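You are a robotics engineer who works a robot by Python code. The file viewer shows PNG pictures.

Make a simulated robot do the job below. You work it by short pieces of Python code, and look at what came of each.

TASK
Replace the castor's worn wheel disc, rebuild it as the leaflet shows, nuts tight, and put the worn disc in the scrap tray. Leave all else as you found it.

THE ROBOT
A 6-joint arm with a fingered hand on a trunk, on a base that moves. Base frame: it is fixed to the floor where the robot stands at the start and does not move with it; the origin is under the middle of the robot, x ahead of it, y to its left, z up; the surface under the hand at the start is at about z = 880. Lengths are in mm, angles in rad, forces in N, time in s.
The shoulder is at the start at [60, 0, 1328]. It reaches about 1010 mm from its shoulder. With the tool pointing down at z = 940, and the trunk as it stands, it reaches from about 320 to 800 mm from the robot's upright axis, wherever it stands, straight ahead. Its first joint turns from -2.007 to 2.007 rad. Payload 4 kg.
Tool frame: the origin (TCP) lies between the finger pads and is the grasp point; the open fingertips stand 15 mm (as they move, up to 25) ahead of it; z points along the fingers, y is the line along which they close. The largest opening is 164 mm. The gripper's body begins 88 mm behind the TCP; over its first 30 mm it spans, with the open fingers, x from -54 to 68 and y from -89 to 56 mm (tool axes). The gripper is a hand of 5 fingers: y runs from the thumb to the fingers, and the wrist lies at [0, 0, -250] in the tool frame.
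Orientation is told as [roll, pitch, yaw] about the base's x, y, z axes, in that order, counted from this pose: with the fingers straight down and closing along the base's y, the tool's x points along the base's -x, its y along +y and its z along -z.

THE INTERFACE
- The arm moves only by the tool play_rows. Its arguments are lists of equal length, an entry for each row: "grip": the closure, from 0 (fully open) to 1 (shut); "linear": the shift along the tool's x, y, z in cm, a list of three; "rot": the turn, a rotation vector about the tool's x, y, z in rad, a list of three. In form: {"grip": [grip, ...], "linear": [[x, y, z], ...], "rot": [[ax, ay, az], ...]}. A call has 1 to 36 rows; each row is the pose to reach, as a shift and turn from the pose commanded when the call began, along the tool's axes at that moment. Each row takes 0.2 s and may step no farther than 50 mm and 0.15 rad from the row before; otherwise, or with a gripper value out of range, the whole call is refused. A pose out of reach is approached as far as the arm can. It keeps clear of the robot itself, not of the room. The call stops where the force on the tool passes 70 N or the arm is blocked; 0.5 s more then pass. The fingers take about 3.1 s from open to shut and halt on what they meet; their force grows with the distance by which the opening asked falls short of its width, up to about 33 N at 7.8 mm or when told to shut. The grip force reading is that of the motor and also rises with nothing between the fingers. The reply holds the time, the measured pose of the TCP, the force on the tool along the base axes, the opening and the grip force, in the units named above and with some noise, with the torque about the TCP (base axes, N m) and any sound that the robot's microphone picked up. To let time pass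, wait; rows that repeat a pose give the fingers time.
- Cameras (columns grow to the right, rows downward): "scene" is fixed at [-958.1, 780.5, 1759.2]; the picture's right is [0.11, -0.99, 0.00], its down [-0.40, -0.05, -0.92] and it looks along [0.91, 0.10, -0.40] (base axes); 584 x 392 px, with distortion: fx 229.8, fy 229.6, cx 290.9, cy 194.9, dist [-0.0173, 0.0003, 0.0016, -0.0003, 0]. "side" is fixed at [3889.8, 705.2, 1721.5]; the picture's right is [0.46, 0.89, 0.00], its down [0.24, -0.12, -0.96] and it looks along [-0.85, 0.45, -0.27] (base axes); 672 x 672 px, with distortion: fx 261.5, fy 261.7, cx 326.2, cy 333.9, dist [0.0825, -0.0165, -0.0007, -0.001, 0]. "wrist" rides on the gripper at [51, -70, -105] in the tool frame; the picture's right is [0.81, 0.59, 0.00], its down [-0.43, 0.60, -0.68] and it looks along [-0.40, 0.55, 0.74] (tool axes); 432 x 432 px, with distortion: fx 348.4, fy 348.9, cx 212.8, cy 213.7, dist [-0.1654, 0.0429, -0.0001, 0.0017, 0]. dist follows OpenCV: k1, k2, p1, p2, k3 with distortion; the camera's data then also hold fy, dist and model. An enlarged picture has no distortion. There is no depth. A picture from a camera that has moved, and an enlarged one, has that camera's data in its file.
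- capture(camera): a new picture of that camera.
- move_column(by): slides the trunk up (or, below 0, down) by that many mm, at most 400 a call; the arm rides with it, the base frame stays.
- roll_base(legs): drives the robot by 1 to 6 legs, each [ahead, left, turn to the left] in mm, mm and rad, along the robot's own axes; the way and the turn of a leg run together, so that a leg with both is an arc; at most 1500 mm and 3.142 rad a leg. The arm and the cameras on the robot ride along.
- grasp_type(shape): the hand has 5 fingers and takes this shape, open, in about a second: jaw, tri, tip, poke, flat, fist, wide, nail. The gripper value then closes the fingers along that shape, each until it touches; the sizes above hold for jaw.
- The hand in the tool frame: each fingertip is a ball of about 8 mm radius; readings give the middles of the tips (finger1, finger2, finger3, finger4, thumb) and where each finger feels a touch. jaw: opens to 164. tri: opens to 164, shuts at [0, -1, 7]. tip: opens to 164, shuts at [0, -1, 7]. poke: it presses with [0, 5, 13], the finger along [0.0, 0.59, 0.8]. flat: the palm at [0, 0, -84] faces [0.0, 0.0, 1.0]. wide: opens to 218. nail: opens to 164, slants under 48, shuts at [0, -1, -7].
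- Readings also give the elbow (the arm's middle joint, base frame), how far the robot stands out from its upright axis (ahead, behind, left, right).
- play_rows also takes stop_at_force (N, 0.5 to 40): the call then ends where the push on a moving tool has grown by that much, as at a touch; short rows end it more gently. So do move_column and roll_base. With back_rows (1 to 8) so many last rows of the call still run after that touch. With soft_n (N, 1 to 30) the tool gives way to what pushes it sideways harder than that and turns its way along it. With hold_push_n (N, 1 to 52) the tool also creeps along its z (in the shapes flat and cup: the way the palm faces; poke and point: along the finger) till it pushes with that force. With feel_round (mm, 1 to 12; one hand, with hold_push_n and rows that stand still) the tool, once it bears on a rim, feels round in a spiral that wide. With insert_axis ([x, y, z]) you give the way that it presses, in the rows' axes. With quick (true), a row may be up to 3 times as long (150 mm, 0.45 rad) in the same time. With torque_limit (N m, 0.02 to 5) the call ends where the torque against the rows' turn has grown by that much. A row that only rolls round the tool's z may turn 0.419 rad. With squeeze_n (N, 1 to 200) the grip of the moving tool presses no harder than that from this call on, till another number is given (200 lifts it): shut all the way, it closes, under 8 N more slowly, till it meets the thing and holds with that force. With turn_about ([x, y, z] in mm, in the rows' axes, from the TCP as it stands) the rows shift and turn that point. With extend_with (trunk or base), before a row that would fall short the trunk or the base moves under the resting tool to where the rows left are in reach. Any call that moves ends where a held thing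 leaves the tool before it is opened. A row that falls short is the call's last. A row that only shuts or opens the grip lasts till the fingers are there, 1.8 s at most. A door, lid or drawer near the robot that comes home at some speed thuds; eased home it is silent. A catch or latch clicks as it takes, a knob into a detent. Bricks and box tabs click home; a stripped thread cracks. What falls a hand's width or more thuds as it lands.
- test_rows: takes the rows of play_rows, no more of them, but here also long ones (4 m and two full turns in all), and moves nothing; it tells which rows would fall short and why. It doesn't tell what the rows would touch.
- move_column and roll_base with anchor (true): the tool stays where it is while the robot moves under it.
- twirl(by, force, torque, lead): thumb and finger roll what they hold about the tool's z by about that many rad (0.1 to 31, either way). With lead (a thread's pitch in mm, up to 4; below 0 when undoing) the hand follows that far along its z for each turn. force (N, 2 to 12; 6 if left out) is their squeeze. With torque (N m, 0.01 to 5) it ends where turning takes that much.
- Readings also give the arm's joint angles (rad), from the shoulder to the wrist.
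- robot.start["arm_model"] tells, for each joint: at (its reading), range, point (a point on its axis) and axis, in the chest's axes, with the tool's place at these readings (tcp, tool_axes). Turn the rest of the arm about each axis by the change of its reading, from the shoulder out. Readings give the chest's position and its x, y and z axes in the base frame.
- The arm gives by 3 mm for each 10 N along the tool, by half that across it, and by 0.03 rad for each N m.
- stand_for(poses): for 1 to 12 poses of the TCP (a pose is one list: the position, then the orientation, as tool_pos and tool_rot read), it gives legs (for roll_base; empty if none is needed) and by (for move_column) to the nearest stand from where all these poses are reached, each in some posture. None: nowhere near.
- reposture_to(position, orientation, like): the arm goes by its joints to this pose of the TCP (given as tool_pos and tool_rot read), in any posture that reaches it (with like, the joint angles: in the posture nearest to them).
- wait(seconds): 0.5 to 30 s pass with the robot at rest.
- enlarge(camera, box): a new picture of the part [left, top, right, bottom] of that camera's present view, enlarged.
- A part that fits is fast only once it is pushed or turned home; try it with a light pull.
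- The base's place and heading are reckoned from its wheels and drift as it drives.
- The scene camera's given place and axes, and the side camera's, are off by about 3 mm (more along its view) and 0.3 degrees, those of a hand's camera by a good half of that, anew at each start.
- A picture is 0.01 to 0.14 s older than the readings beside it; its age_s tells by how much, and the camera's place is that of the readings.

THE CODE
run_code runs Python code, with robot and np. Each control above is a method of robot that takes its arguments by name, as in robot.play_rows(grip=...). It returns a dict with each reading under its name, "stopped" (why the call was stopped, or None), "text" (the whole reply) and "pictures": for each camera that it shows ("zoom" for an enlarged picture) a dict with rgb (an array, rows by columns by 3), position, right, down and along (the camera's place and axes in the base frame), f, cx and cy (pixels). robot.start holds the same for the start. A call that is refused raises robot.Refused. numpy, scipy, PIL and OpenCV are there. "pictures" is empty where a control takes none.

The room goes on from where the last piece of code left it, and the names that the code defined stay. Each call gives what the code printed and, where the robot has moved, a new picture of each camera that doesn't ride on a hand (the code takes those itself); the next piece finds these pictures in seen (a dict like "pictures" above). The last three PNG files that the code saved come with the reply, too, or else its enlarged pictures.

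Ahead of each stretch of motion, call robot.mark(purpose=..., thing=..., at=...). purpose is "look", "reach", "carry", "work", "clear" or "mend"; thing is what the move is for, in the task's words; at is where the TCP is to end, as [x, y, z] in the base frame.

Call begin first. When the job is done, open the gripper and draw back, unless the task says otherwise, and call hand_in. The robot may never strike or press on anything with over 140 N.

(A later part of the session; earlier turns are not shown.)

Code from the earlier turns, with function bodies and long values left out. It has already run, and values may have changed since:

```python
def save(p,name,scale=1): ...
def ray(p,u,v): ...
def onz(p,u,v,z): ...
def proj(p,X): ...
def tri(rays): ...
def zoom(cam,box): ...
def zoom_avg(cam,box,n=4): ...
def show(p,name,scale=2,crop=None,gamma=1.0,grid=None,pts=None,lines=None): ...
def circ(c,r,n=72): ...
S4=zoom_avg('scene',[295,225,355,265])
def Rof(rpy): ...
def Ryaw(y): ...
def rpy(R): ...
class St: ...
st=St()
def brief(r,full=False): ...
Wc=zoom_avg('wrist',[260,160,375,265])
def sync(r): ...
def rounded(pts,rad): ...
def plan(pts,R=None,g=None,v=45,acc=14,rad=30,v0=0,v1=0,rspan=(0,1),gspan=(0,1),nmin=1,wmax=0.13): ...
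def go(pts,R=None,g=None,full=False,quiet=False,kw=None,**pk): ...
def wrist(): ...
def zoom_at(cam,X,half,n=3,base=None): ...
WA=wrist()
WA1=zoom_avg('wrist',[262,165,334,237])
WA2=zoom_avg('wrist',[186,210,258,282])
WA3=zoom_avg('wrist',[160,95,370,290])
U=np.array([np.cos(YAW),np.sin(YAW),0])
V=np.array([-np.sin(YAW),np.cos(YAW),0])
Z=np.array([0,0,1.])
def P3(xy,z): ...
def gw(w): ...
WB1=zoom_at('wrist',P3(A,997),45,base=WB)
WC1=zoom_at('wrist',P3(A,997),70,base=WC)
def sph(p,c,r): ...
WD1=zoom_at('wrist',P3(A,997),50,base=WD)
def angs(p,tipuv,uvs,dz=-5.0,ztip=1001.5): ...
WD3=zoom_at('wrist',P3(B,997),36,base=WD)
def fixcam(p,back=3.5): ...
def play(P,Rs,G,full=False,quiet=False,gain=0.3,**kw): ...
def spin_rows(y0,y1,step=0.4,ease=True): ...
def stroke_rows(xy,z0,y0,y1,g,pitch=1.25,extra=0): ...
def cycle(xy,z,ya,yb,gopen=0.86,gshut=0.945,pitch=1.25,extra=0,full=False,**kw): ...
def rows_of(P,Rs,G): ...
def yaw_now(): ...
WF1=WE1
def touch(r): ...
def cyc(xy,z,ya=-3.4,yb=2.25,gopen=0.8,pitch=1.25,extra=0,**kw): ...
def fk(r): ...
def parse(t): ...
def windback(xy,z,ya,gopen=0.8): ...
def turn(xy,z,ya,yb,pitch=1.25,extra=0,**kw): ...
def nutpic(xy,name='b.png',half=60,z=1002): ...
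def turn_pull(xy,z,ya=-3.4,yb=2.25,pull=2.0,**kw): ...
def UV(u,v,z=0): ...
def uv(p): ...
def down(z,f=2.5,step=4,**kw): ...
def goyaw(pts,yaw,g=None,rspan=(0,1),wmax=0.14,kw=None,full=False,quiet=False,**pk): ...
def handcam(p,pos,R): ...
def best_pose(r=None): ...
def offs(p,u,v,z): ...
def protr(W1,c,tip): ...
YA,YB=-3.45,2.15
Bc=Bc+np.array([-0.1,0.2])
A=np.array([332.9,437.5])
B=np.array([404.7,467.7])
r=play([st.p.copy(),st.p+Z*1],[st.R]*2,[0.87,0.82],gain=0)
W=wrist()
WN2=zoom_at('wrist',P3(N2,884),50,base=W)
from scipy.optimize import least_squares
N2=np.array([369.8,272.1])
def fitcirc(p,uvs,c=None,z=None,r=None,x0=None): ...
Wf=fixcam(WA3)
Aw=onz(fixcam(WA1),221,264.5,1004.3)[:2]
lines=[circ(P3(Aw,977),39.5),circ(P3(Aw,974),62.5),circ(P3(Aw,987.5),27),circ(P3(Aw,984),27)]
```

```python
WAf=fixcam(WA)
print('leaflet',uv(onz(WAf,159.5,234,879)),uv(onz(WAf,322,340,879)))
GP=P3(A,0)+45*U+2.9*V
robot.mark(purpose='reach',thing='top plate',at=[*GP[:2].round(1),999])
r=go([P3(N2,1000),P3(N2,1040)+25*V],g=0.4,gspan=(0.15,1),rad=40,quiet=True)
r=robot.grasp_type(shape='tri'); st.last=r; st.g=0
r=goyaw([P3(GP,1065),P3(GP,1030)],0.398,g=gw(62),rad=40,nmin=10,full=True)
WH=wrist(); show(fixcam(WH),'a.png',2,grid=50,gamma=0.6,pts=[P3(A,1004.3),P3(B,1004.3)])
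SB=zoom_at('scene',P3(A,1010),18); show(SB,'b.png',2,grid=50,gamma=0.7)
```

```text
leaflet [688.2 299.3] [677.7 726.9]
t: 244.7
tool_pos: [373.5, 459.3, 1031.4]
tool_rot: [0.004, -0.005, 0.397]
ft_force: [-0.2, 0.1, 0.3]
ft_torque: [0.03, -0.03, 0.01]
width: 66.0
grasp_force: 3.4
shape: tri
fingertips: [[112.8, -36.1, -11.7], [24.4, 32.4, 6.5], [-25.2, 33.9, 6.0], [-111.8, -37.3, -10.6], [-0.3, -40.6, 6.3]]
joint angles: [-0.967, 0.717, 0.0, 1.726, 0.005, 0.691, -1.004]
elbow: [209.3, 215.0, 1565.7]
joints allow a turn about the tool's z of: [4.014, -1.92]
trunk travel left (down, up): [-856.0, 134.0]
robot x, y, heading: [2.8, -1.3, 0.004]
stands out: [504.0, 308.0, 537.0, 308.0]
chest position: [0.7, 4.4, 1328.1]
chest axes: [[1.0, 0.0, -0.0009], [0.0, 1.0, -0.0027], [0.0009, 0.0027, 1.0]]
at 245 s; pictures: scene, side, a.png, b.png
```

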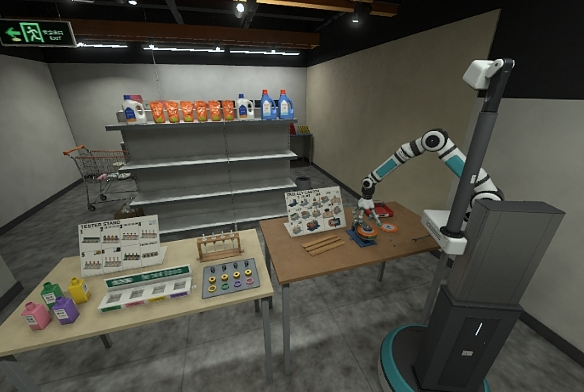

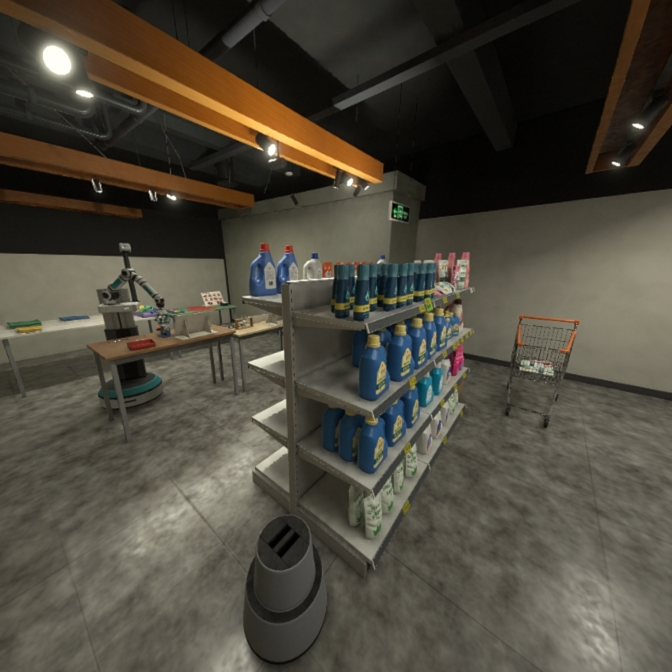

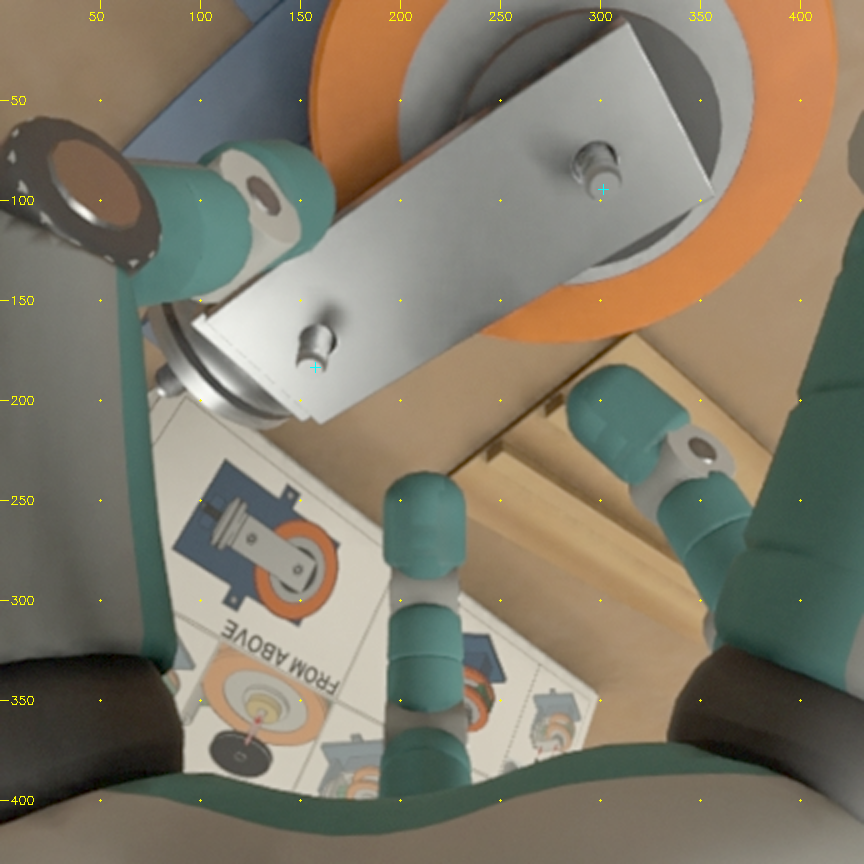

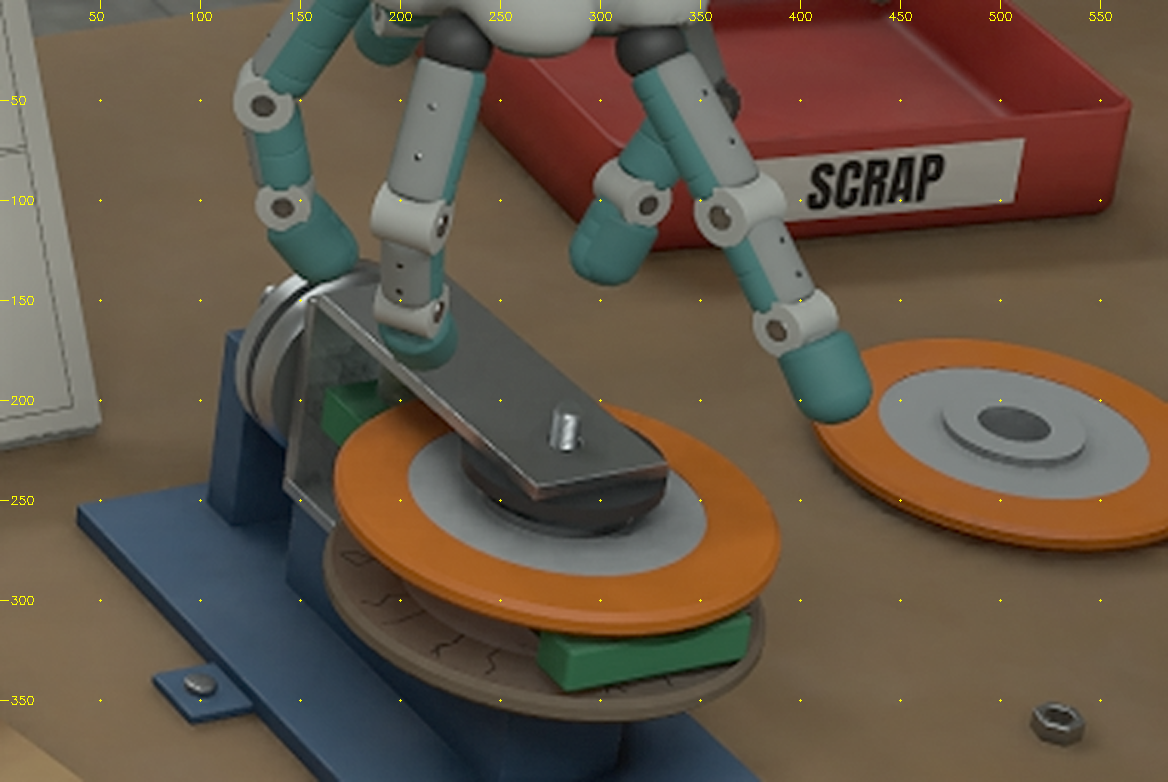

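```python
WH1=zoom_avg('wrist',[264,52,336,124]); show(WH1,'a.png',2,grid=50,gamma=0.7)
WH2=zoom_avg('wrist',[122,140,194,212]); show(WH2,'b.png',2,grid=50,gamma=0.7)
WH3=zoom_avg('wrist',[215,155,335,275]); show(WH3,'c.png',2,grid=50,gamma=0.7)
```

```text
at 245 s; pictures: a.png, b.png, c.png
```

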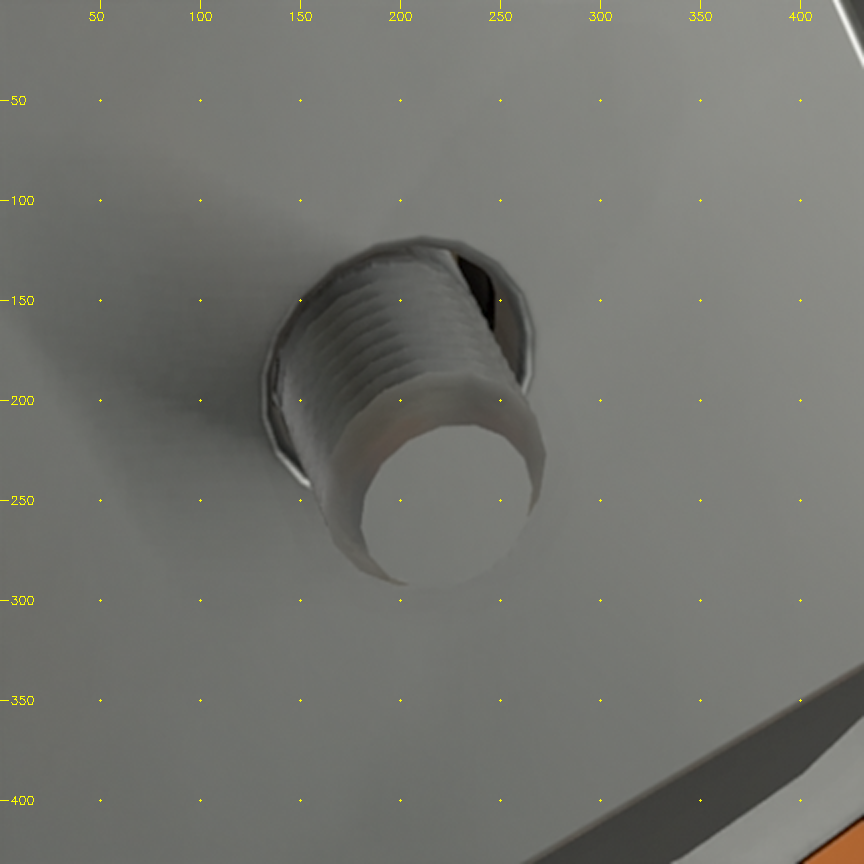

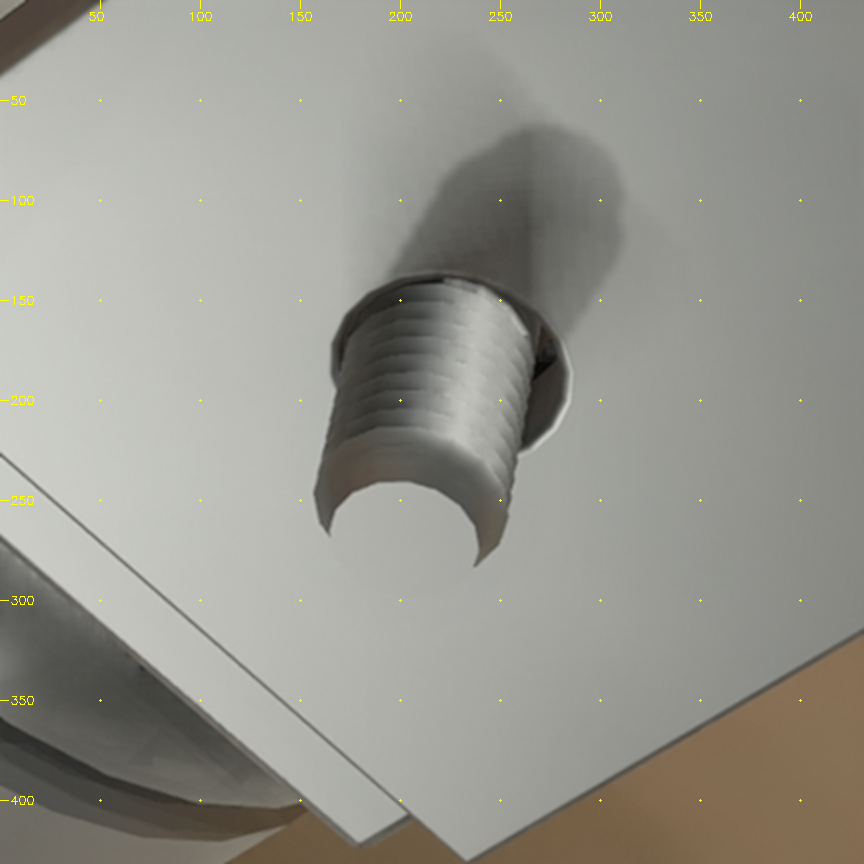

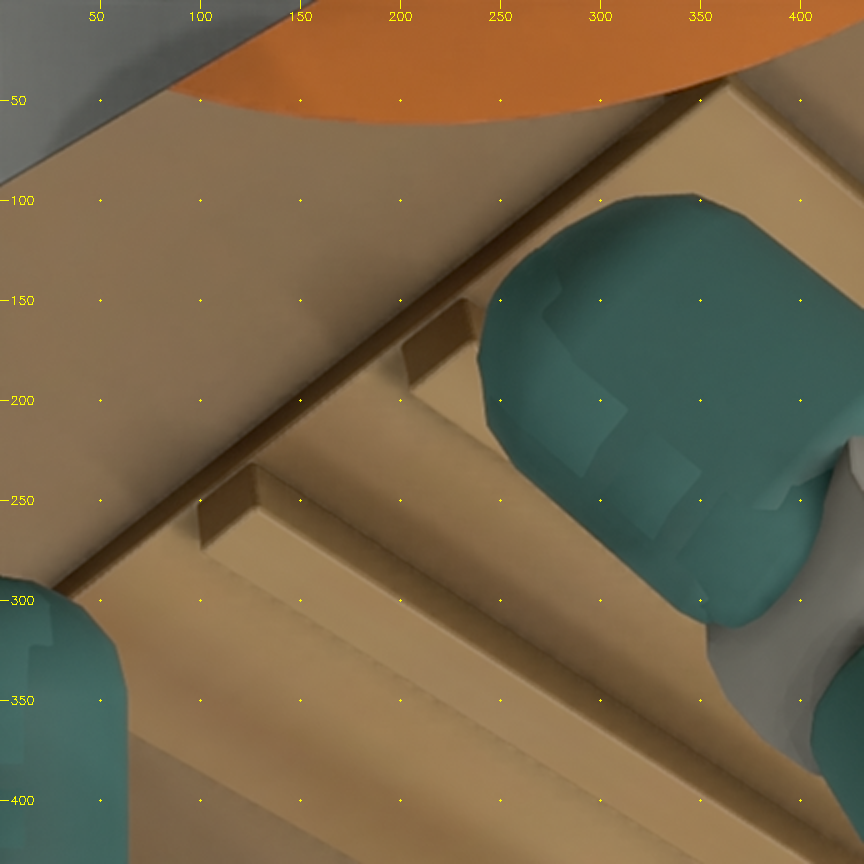

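```python
for z in (1000,1002,1004,1006,1008):
    a=onz(WH1,223.5,253,z);b=onz(WH2,202,270,z); a2=onz(WA1,221,264.5,z);b2=onz(WA2,215,261.5,z)
    print(z,round(np.linalg.norm(a-b),2),round(np.linalg.norm(a2-b2),2),a.round(1),b.round(1),np.arctan2(*(b-a)[[1,0]]).round(4))
print('A',offs(WH1,223.5,253,1004.3),'B',offs(WH2,202,270,1004.3),best_pose()[0],st.p)
W3=fixcam(WH3)
for n,q in dict(far_out=(101,274),far_in=(130,252),near_in=(205,195),near_out=(238,171),far_in2=(400,426)).items():
    X=onz(W3,*q,892); print(n,X.round(1),uv(X))
for n,q in dict(far_out=(98,252),far_in=(126,231),near_in=(200,173),near_out=(233,149),corner=(364,43)).items():
    X=onz(W3,*q,882); print(n,X.round(1),uv(X))
```

```text
1000 80.97 80.59 [ 332.6  440.4 1000. ] [ 407.2  471.9 1000. ] 0.4
1002 79.77 79.79 [ 333.   439.4 1002. ] [ 406.4  470.5 1002. ] 0.4
1004 78.57 78.99 [ 333.3  438.4 1004. ] [ 405.7  469.  1004. ] 0.4
1006 77.37 78.19 [ 333.6  437.5 1006. ] [ 404.9  467.6 1006. ] 0.4
1008 76.17 77.39 [ 333.9  436.5 1008. ] [ 404.1  466.1 1008. ] 0.4
A [-42.52 -21.2 ] B [31.68 10.35] [ 373.68668402  459.44085432 1031.85550614] [ 373.21843154  457.69490229 1030.        ]
far_out [382.3 626.7 892. ] [596.2 428.4]
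far_in [372.8 619.8 892. ] [584.8 425.7]
near_in [349.7 602.9 892. ] [556.9 419.1]
near_out [340.1 596.3 892. ] [545.5 416.8]
far_in2 [299.3 719.9 892. ] [556.  546.5]
far_out [382.7 627.7 882. ] [597.  429.1]
far_in [373.4 621.1 882. ] [585.8 426.7]
near_in [349.9 603.7 882. ] [557.4 419.8]
near_out [340.1 597.1 882. ] [545.8 417.5]
corner [304.4 569.6 882. ] [502.2 406.1]
at 245 s; pictures: none, as the robot has not moved
```

```python
GPc=st.p[:2]+(-1.5*U-0.3*V)[:2]
r=go([P3(GPc,998.3)],acc=8,kw=dict(gain=0)); print(r.get('touch'),fk(r))
r=play([st.p.copy()]*2,[st.R]*2,[0.74,1.0],squeeze_n=12,gain=0,full=True)
WI=wrist(); show(fixcam(WI),'a.png',2,grid=50,gamma=0.6)
SB=zoom_at('scene',P3(A,1000)+40*U,18); show(SB,'b.png',2,grid=50,gamma=0.7)
```

```text
t 246.0 pos [371.0, 457.5, 999.6] rot [0.004, -0.005, 0.397] F [0.5, -0.1, -0.9] T [0.01, -0.03, 0.04] w 61.2 gf 0.1 stop None
None [ 370.40532973  458.16276141 1001.26174709]
t: 247.5
tool_pos: [372.4, 457.6, 998.7]
tool_rot: [0.005, -0.005, 0.397]
ft_force: [0.2, -0.8, 1.0]
mean force: [0.06, -0.11, -0.08]
ft_torque: [0.02, -0.01, -0.01]
width: 48.0
grasp_force: 11.8
shape: tri
fingertips: [[99.8, -32.2, -1.3], [16.2, 25.4, 6.1], [-16.5, 25.2, 6.5], [-99.9, -32.2, 0.2], [1.1, -30.0, 5.9]]
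touch: [-, [17.0, 18.9, 6.9], [-17.1, 18.3, 6.6], -, [-0.1, -25.1, 6.2]]
joint angles: [-0.97, 0.782, 0.0, 1.717, 0.005, 0.634, -1.002]
elbow: [216.4, 226.0, 1550.3]
joints allow a turn about the tool's z of: [4.014, -1.92]
trunk travel left (down, up): [-856.0, 134.0]
robot x, y, heading: [2.8, -1.3, 0.004]
stands out: [488.0, 308.0, 530.0, 308.0]
chest position: [0.8, 4.5, 1328.1]
chest axes: [[1.0, 0.0, -0.001], [0.0, 1.0, -0.0028], [0.001, 0.0028, 1.0]]
at 247 s; pictures: scene, side, a.png, b.png
```

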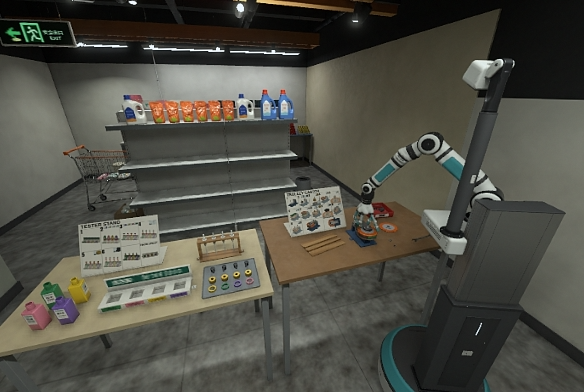

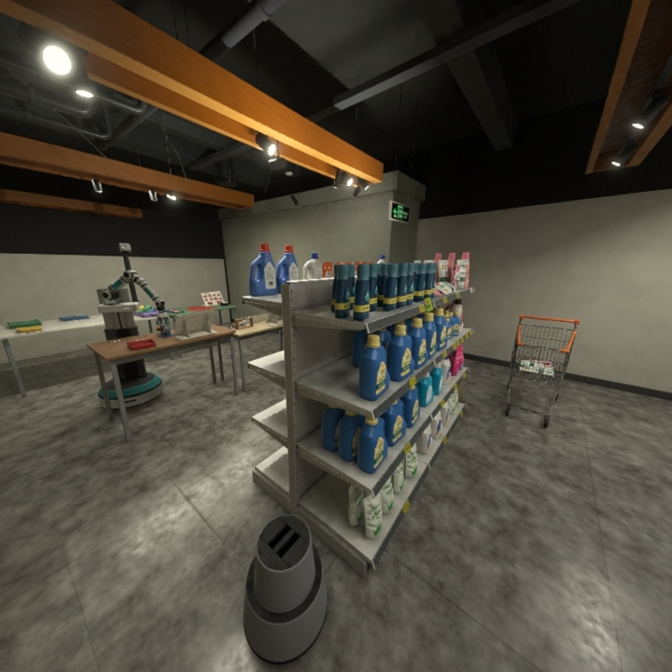

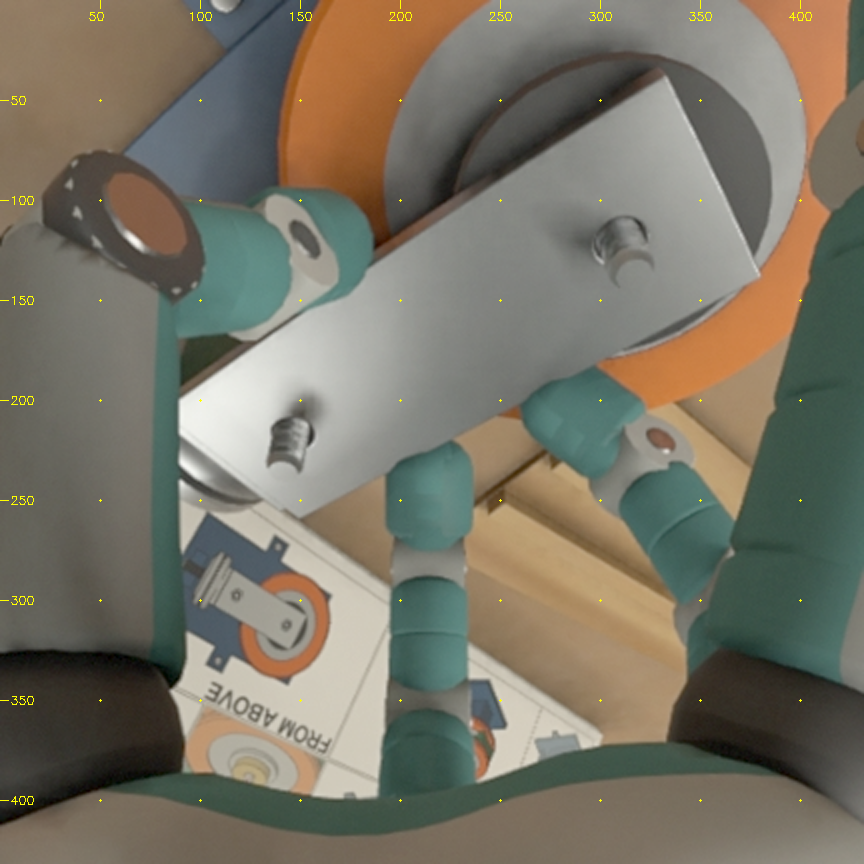

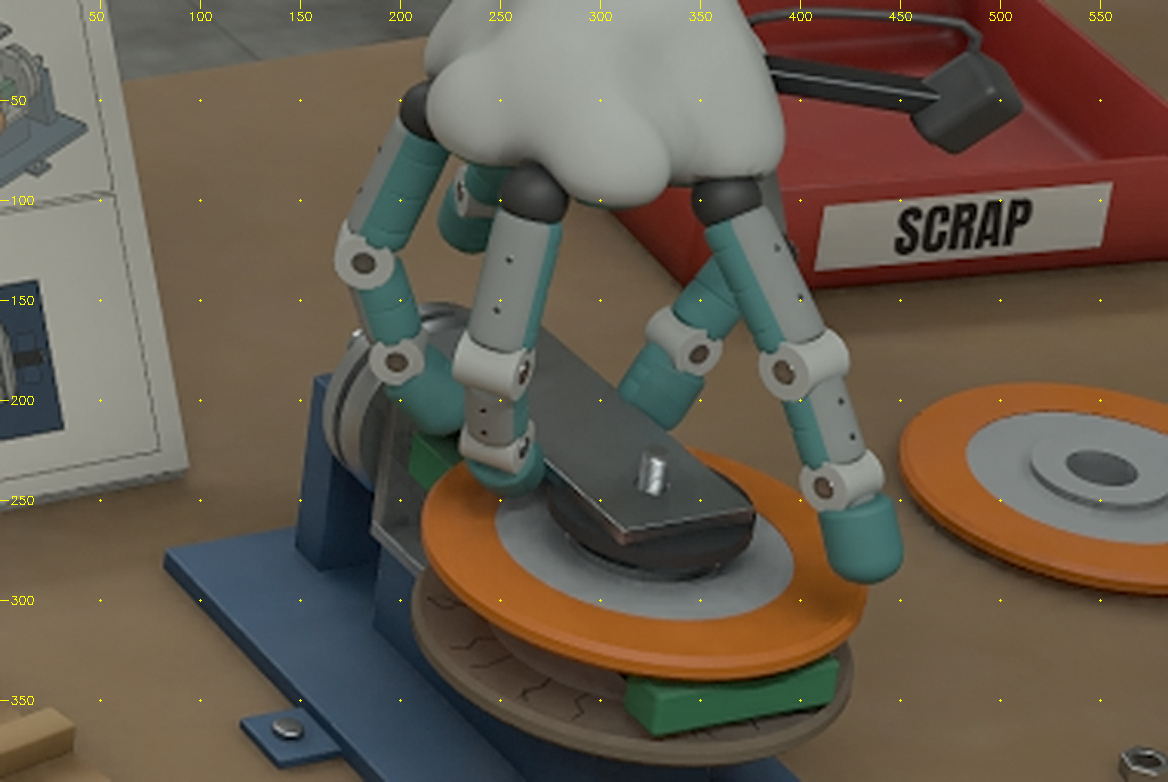

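```python
REF={}
def keep(name,**pics):
    REF[name]=dict(cmd=st.p.copy(),R=st.R.copy(),read=st.last,pos=best_pose()[0],**pics)
BOXA=[277,90,349,162]; BOXB=[110,185,182,257]
keep('plate_seated',a=zoom_avg('wrist',BOXA),b=zoom_avg('wrist',BOXB),w=WI)
robot.mark(purpose='carry',thing='top plate',at=[338,631,903])
p0=st.p.copy()
r=play([p0+Z*d for d in (2,6,11,16,20)],[st.R]*5,[1.0]*5,stop_at_force=8,gain=0,full=True)
keep('plate_up',a=zoom_avg('wrist',BOXA),b=zoom_avg('wrist',BOXB),w=wrist())
show(REF['plate_up']['a'],'a.png',2,grid=50,gamma=0.7); show(REF['plate_up']['b'],'b.png',2,grid=50,gamma=0.7); show(REF['plate_up']['w'],'c.png',2,grid=50,gamma=0.7)
```

```text
t: 249.0
tool_pos: [372.9, 457.6, 1020.8]
tool_rot: [0.005, -0.005, 0.397]
ft_force: [0.3, -0.1, -2.2]
ft_torque: [0.01, -0.01, 0.02]
width: 46.6
grasp_force: 11.5
shape: tri
fingertips: [[89.1, -29.8, 5.1], [16.8, 23.7, 6.3], [-16.8, 24.6, 6.5], [-94.7, -32.0, 3.8], [0.3, -31.4, 5.4]]
touch: [-, [16.7, 17.6, 5.8], [-17.0, 18.2, 5.5], -, [0.1, -26.7, 6.0]]
joint angles: [-0.969, 0.737, 0.0, 1.73, 0.005, 0.667, -1.002]
elbow: [209.3, 219.4, 1562.2]
joints allow a turn about the tool's z of: [4.014, -1.92]
trunk travel left (down, up): [-856.0, 134.0]
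robot x, y, heading: [2.8, -1.3, 0.004]
stands out: [484.0, 308.0, 529.0, 308.0]
chest position: [0.8, 4.5, 1328.1]
chest axes: [[1.0, 0.0, -0.001], [0.0, 1.0, -0.0028], [0.001, 0.0028, 1.0]]
at 249 s; pictures: scene, side, a.png, b.png, c.png
```

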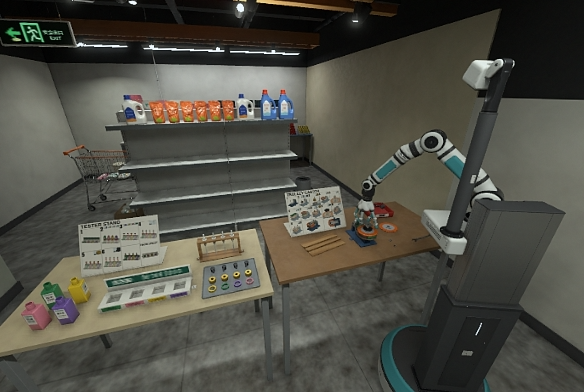

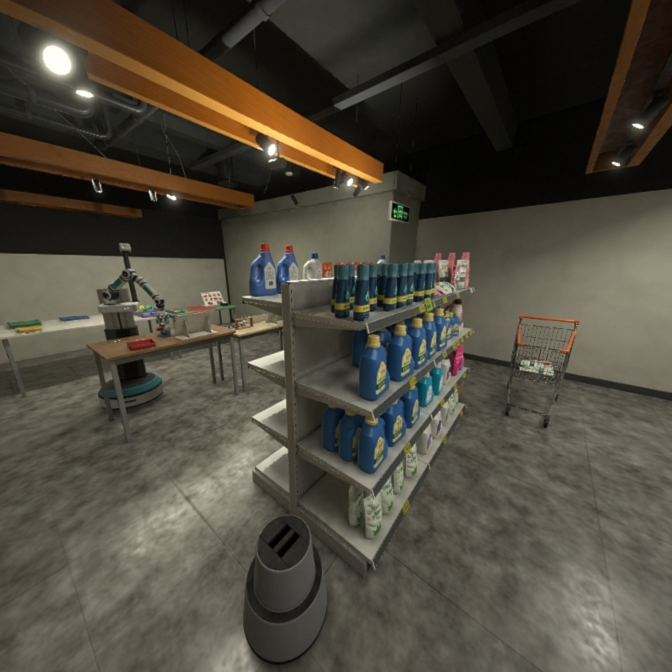

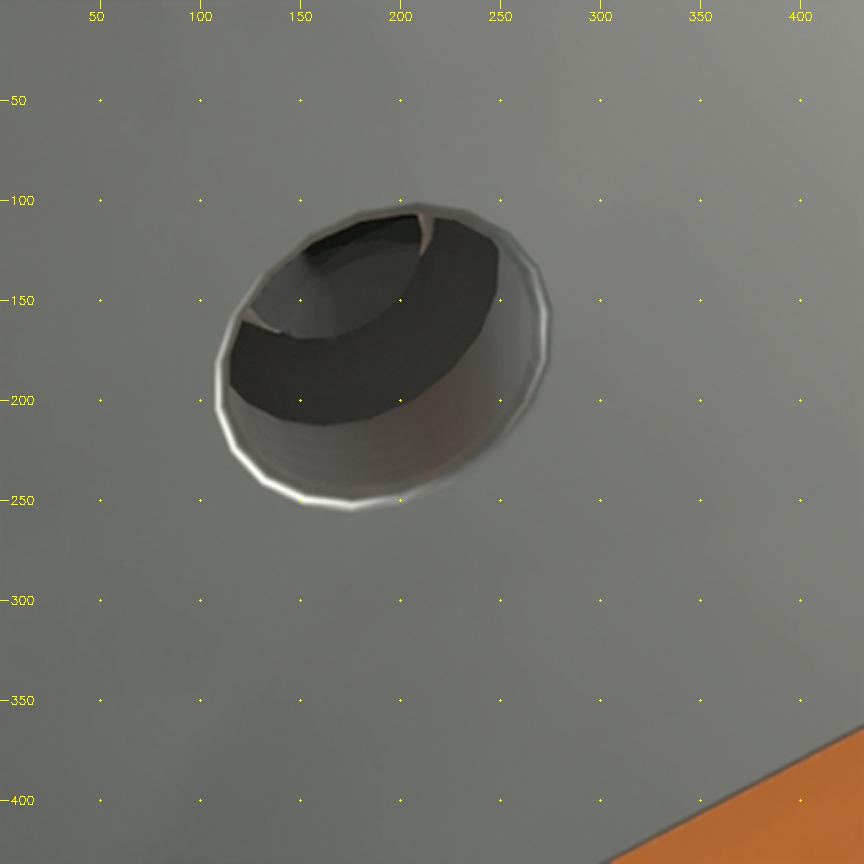

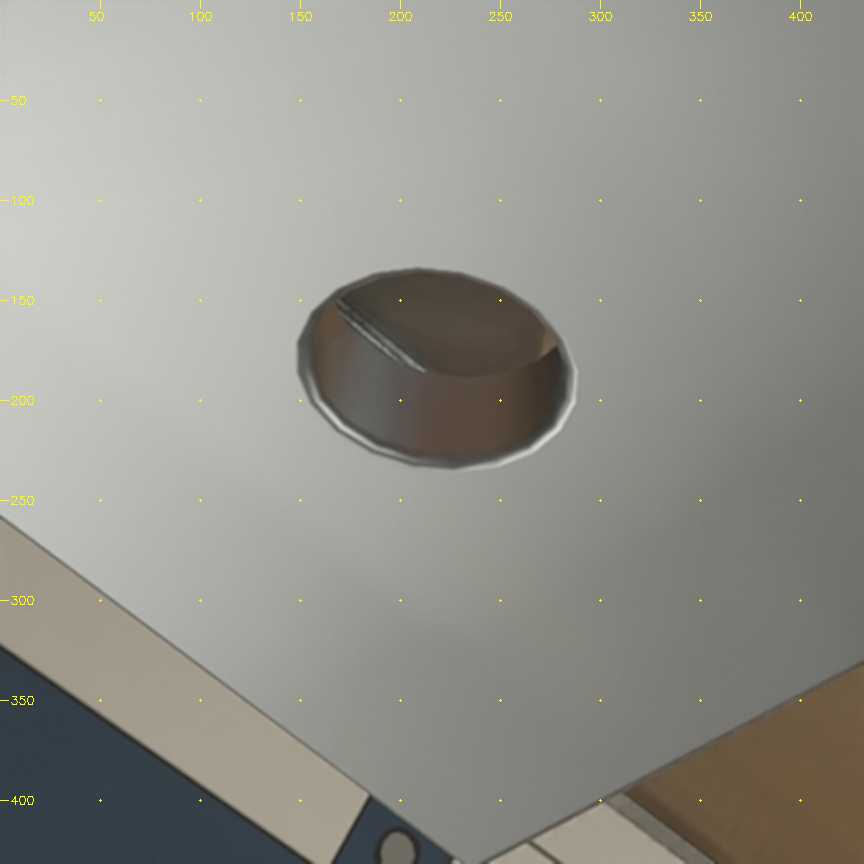

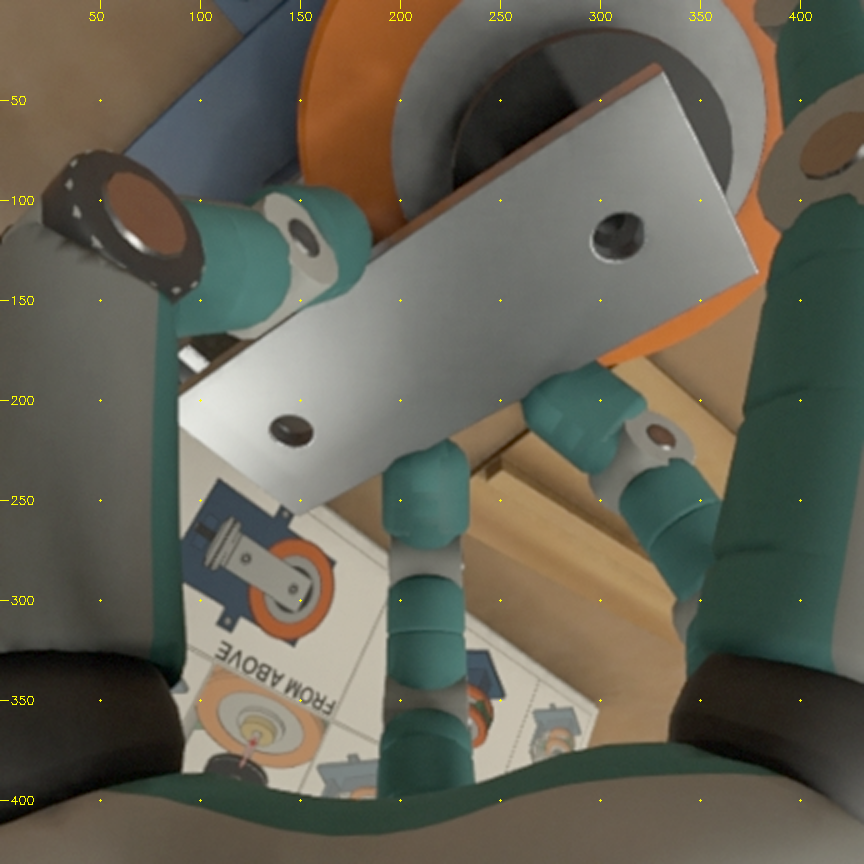

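```python
RD=-0.232*U+0.973*V; RD/=np.linalg.norm(RD); RN=np.array([RD[1],-RD[0],0]); RE=UV(570.9,422.4)
PP=RE+12*RD; YP=np.arctan2(RD[1],RD[0])-np.pi/2-np.pi; print(PP,YP)
robot.mark(purpose='carry',thing='top plate',at=[*PP[:2].round(1),903])
r=goyaw([P3(st.p,1055),P3(PP,1050),P3(PP,925)],YP,rad=[25,70],rspan=(0.05,0.92),v=35,acc=8,wmax=0.145,full=True)
WJ=wrist(); show(fixcam(WJ),'a.png',2,grid=50,gamma=0.6,lines=[[RE+s*RN+892*Z,RE+s*RN+200*RD+892*Z] for s in (-26,-14,14,26)])
SB=zoom_at('scene',P3(PP,920),22); show(SB,'b.png',2,grid=50,gamma=0.7)
```

```text
[354.23429671 621.0425903    0.        ] -2.5075252936001218
t: 255.1
tool_pos: [355.4, 621.0, 928.0]
tool_rot: [0.002, 0.004, -2.507]
ft_force: [0.8, -0.3, -2.1]
ft_torque: [0.03, 0.01, -0.03]
width: 46.6
grasp_force: 11.5
shape: tri
fingertips: [[89.1, -29.8, 5.1], [18.0, 22.7, 6.2], [-17.6, 24.2, 5.8], [-94.7, -32.0, 3.8], [0.3, -31.4, 5.4]]
touch: [-, [18.2, 17.5, 6.3], [-18.0, 17.6, 6.5], -, [0.9, -25.4, 5.3]]
joint angles: [-1.127, 1.236, 0.0, 1.025, -0.003, 0.873, 2.065]
elbow: [211.2, 313.5, 1406.3]
joints allow a turn about the tool's z of: [0.873, -5.061]
trunk travel left (down, up): [-856.0, 134.0]
robot x, y, heading: [2.8, -1.3, 0.004]
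stands out: [426.0, 308.0, 738.0, 308.0]
chest position: [1.3, 4.3, 1327.6]
chest axes: [[1.0, 0.0, -0.001], [0.0, 1.0, -0.0036], [0.001, 0.0036, 1.0]]
at 255 s; pictures: scene, side, a.png, b.png
```

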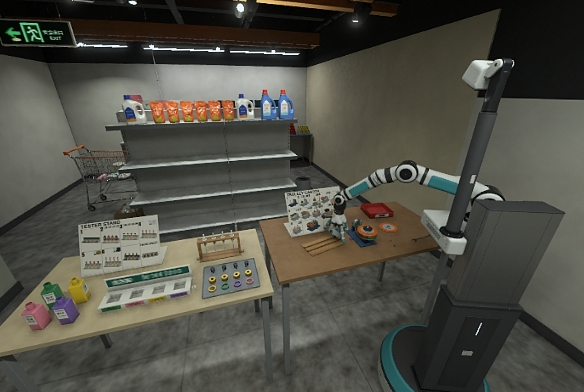

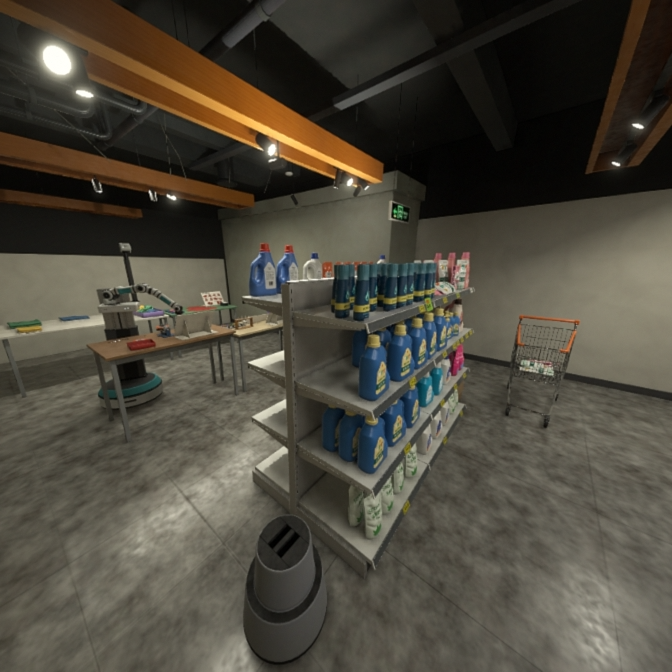

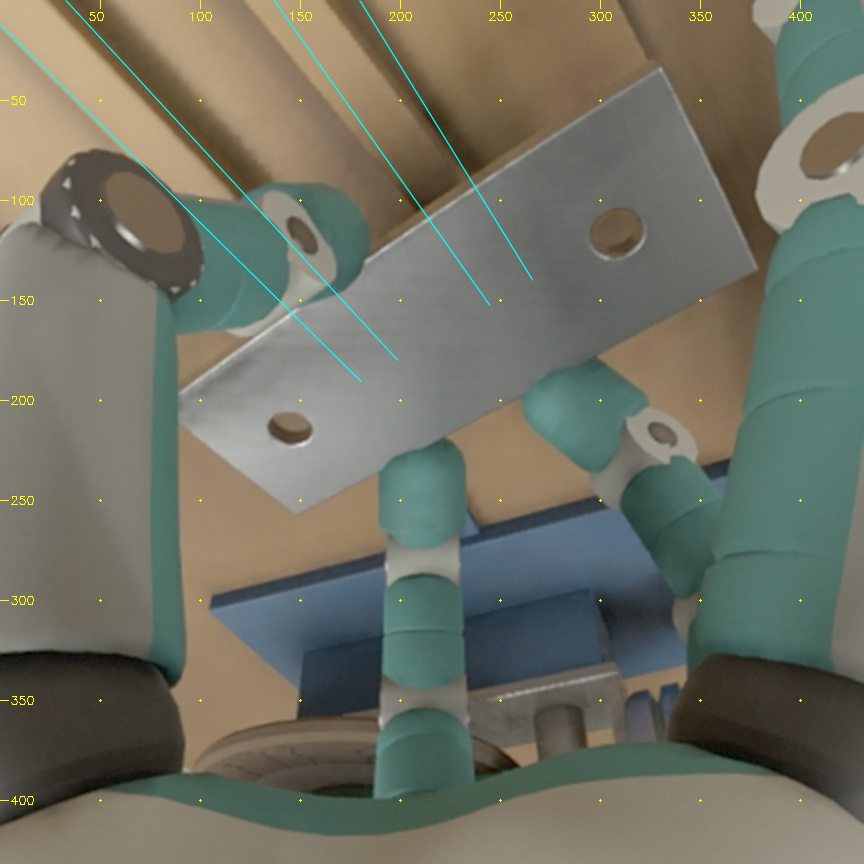

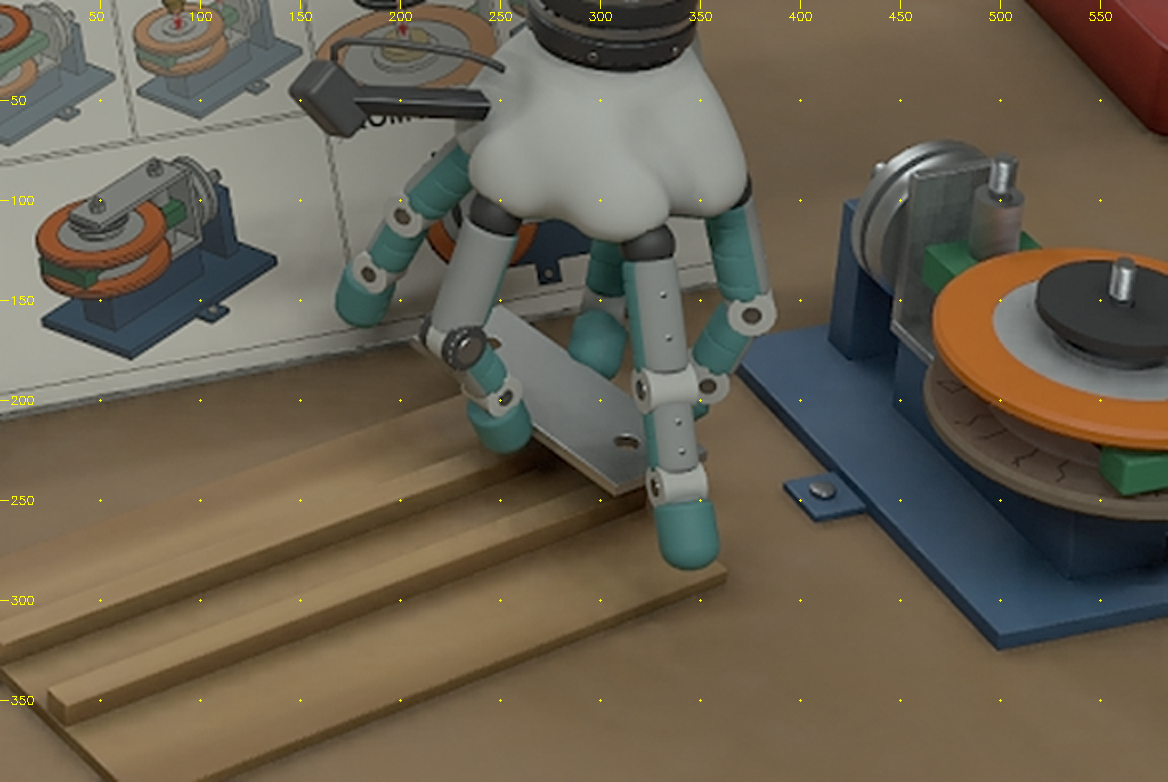

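```python
go([P3(PP-1.5*RN,909)],acc=8,v1=3,quiet=True,kw=dict(gain=0))
r=down(894,3,2.5); print(r.get('touch'),fk(r),st.p, r['fingertips'])
WJ=wrist(); show(fixcam(WJ),'a.png',2,grid=50,gamma=0.6)
SB=zoom_at('scene',P3(PP,900),16); show(SB,'b.png',2,grid=50,gamma=0.7)
```

```text
t 257.4 pos [354.2, 622.1, 905.4] rot [0.002, 0.004, -2.507] F [1.1, -1.4, -0.3] T [-0.04, 0.02, 0.0] w 47.0 gf 11.7 stop stopped in row 4: the force on the tool changed by as much as was asked; the commanded pose now lies on the row's line, as far along as the tool got
[None, [17.8, 18.6, 6.0], [-18.5, 17.9, 6.7], None, [-0.6, -25.9, 6.2]] [352.74018067 620.55046348 906.02408228] [353.02585986 620.15395068 905.375     ] [[89.1, -29.8, 5.1], [18.0, 22.7, 6.2], [-17.6, 24.2, 5.8], [-94.7, -32.0, 3.8], [0.3, -31.4, 5.4]]
at 257 s; pictures: scene, side, a.png, b.png
```

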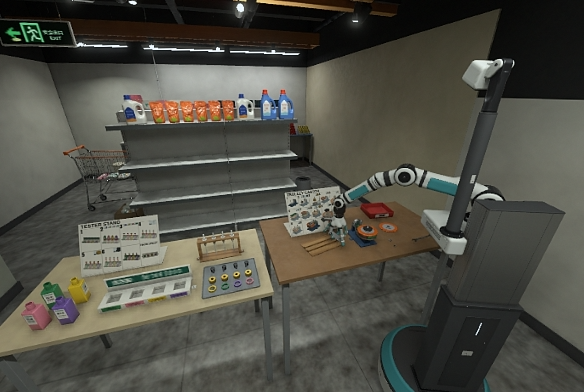

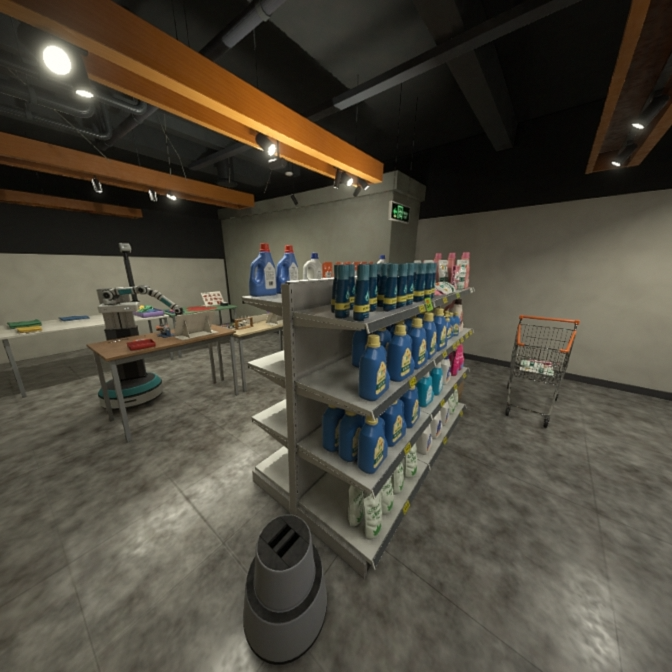

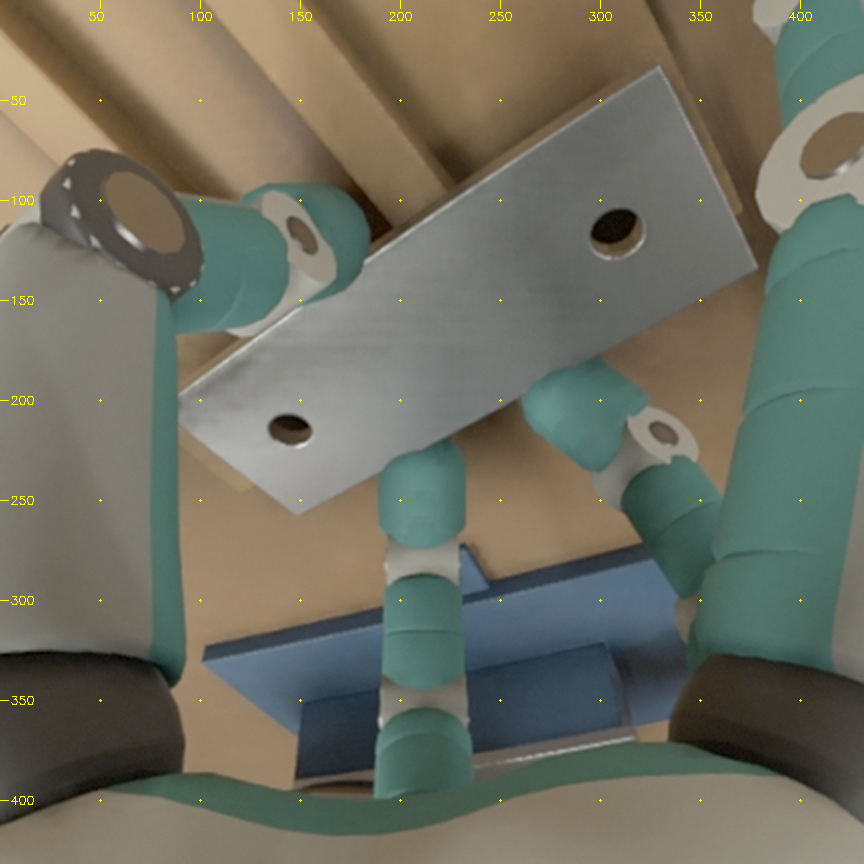

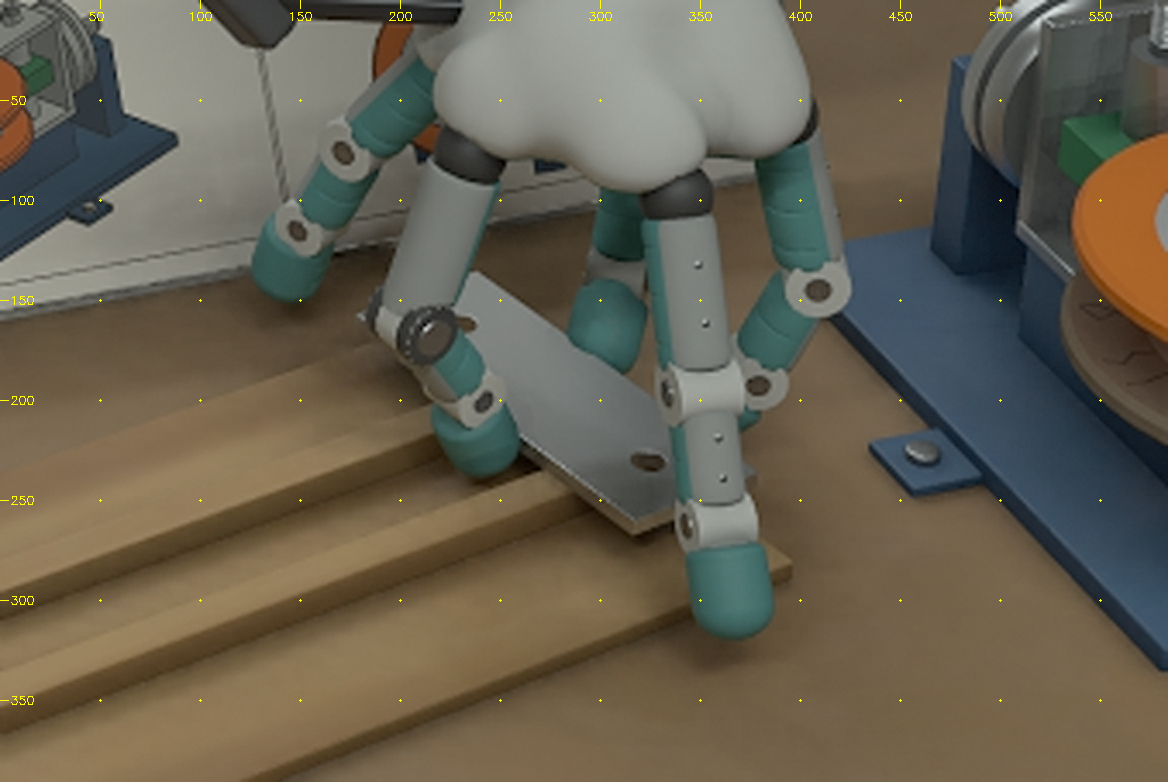

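```python
keep('plate_rest',w=WJ)
robot.mark(purpose='clear',thing='top plate',at=[*st.p[:2].round(1),960])
r=play([st.p.copy()],[st.R],[gw(60)],gain=0)
keep('plate_rest_open',w=wrist())
robot.mark(purpose='reach',thing='black washer',at=[*A,995])
r=goyaw([P3(st.p,1060),P3(A,1065),P3(A,1030)],-2.3,g=gw(72),rad=[70,30],gspan=(0.3,1),v=40,acc=10,full=True)
WK=wrist(); show(fixcam(WK),'a.png',2,grid=50,gamma=0.6,pts=[P3(A,1004.3),P3(B,1004.3)])
SB=zoom_at('scene',P3(A,980)+40*U,16); show(SB,'b.png',2,grid=50,gamma=0.7)
SD=zoom_at('side',P3(A,980)+40*U,8); show(SD,'c.png',1.5,grid=50,gamma=0.7)
```

```text
t 258.9 pos [354.3, 622.2, 905.2] rot [0.002, 0.004, -2.507] F [0.1, 0.1, 0.4] T [0.02, -0.01, -0.05] w 60.4 gf 0.1 stop None
t: 262.1
tool_pos: [334.7, 438.3, 1029.3]
tool_rot: [0.0, 0.004, -2.303]
ft_force: [0.3, -0.3, 0.6]
ft_torque: [0.01, -0.01, -0.02]
width: 71.3
grasp_force: 0.0
shape: tri
fingertips: [[112.1, -37.6, -11.2], [25.7, 35.4, 7.0], [-25.8, 36.4, 6.5], [-113.2, -36.5, -11.0], [0.4, -43.7, 6.6]]
joint angles: [-1.011, 0.649, 0.0, 1.866, 0.0, 0.621, 1.74]
elbow: [191.7, 206.7, 1582.7]
joints allow a turn about the tool's z of: [1.222, -4.712]
trunk travel left (down, up): [-856.0, 134.0]
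robot x, y, heading: [2.8, -1.3, 0.004]
stands out: [415.0, 308.0, 560.0, 308.0]
chest position: [1.5, 3.2, 1328.1]
chest axes: [[1.0, 0.0, -0.0007], [0.0, 1.0, -0.0026], [0.0007, 0.0026, 1.0]]
at 262 s; pictures: scene, side, a.png, b.png, c.png
```

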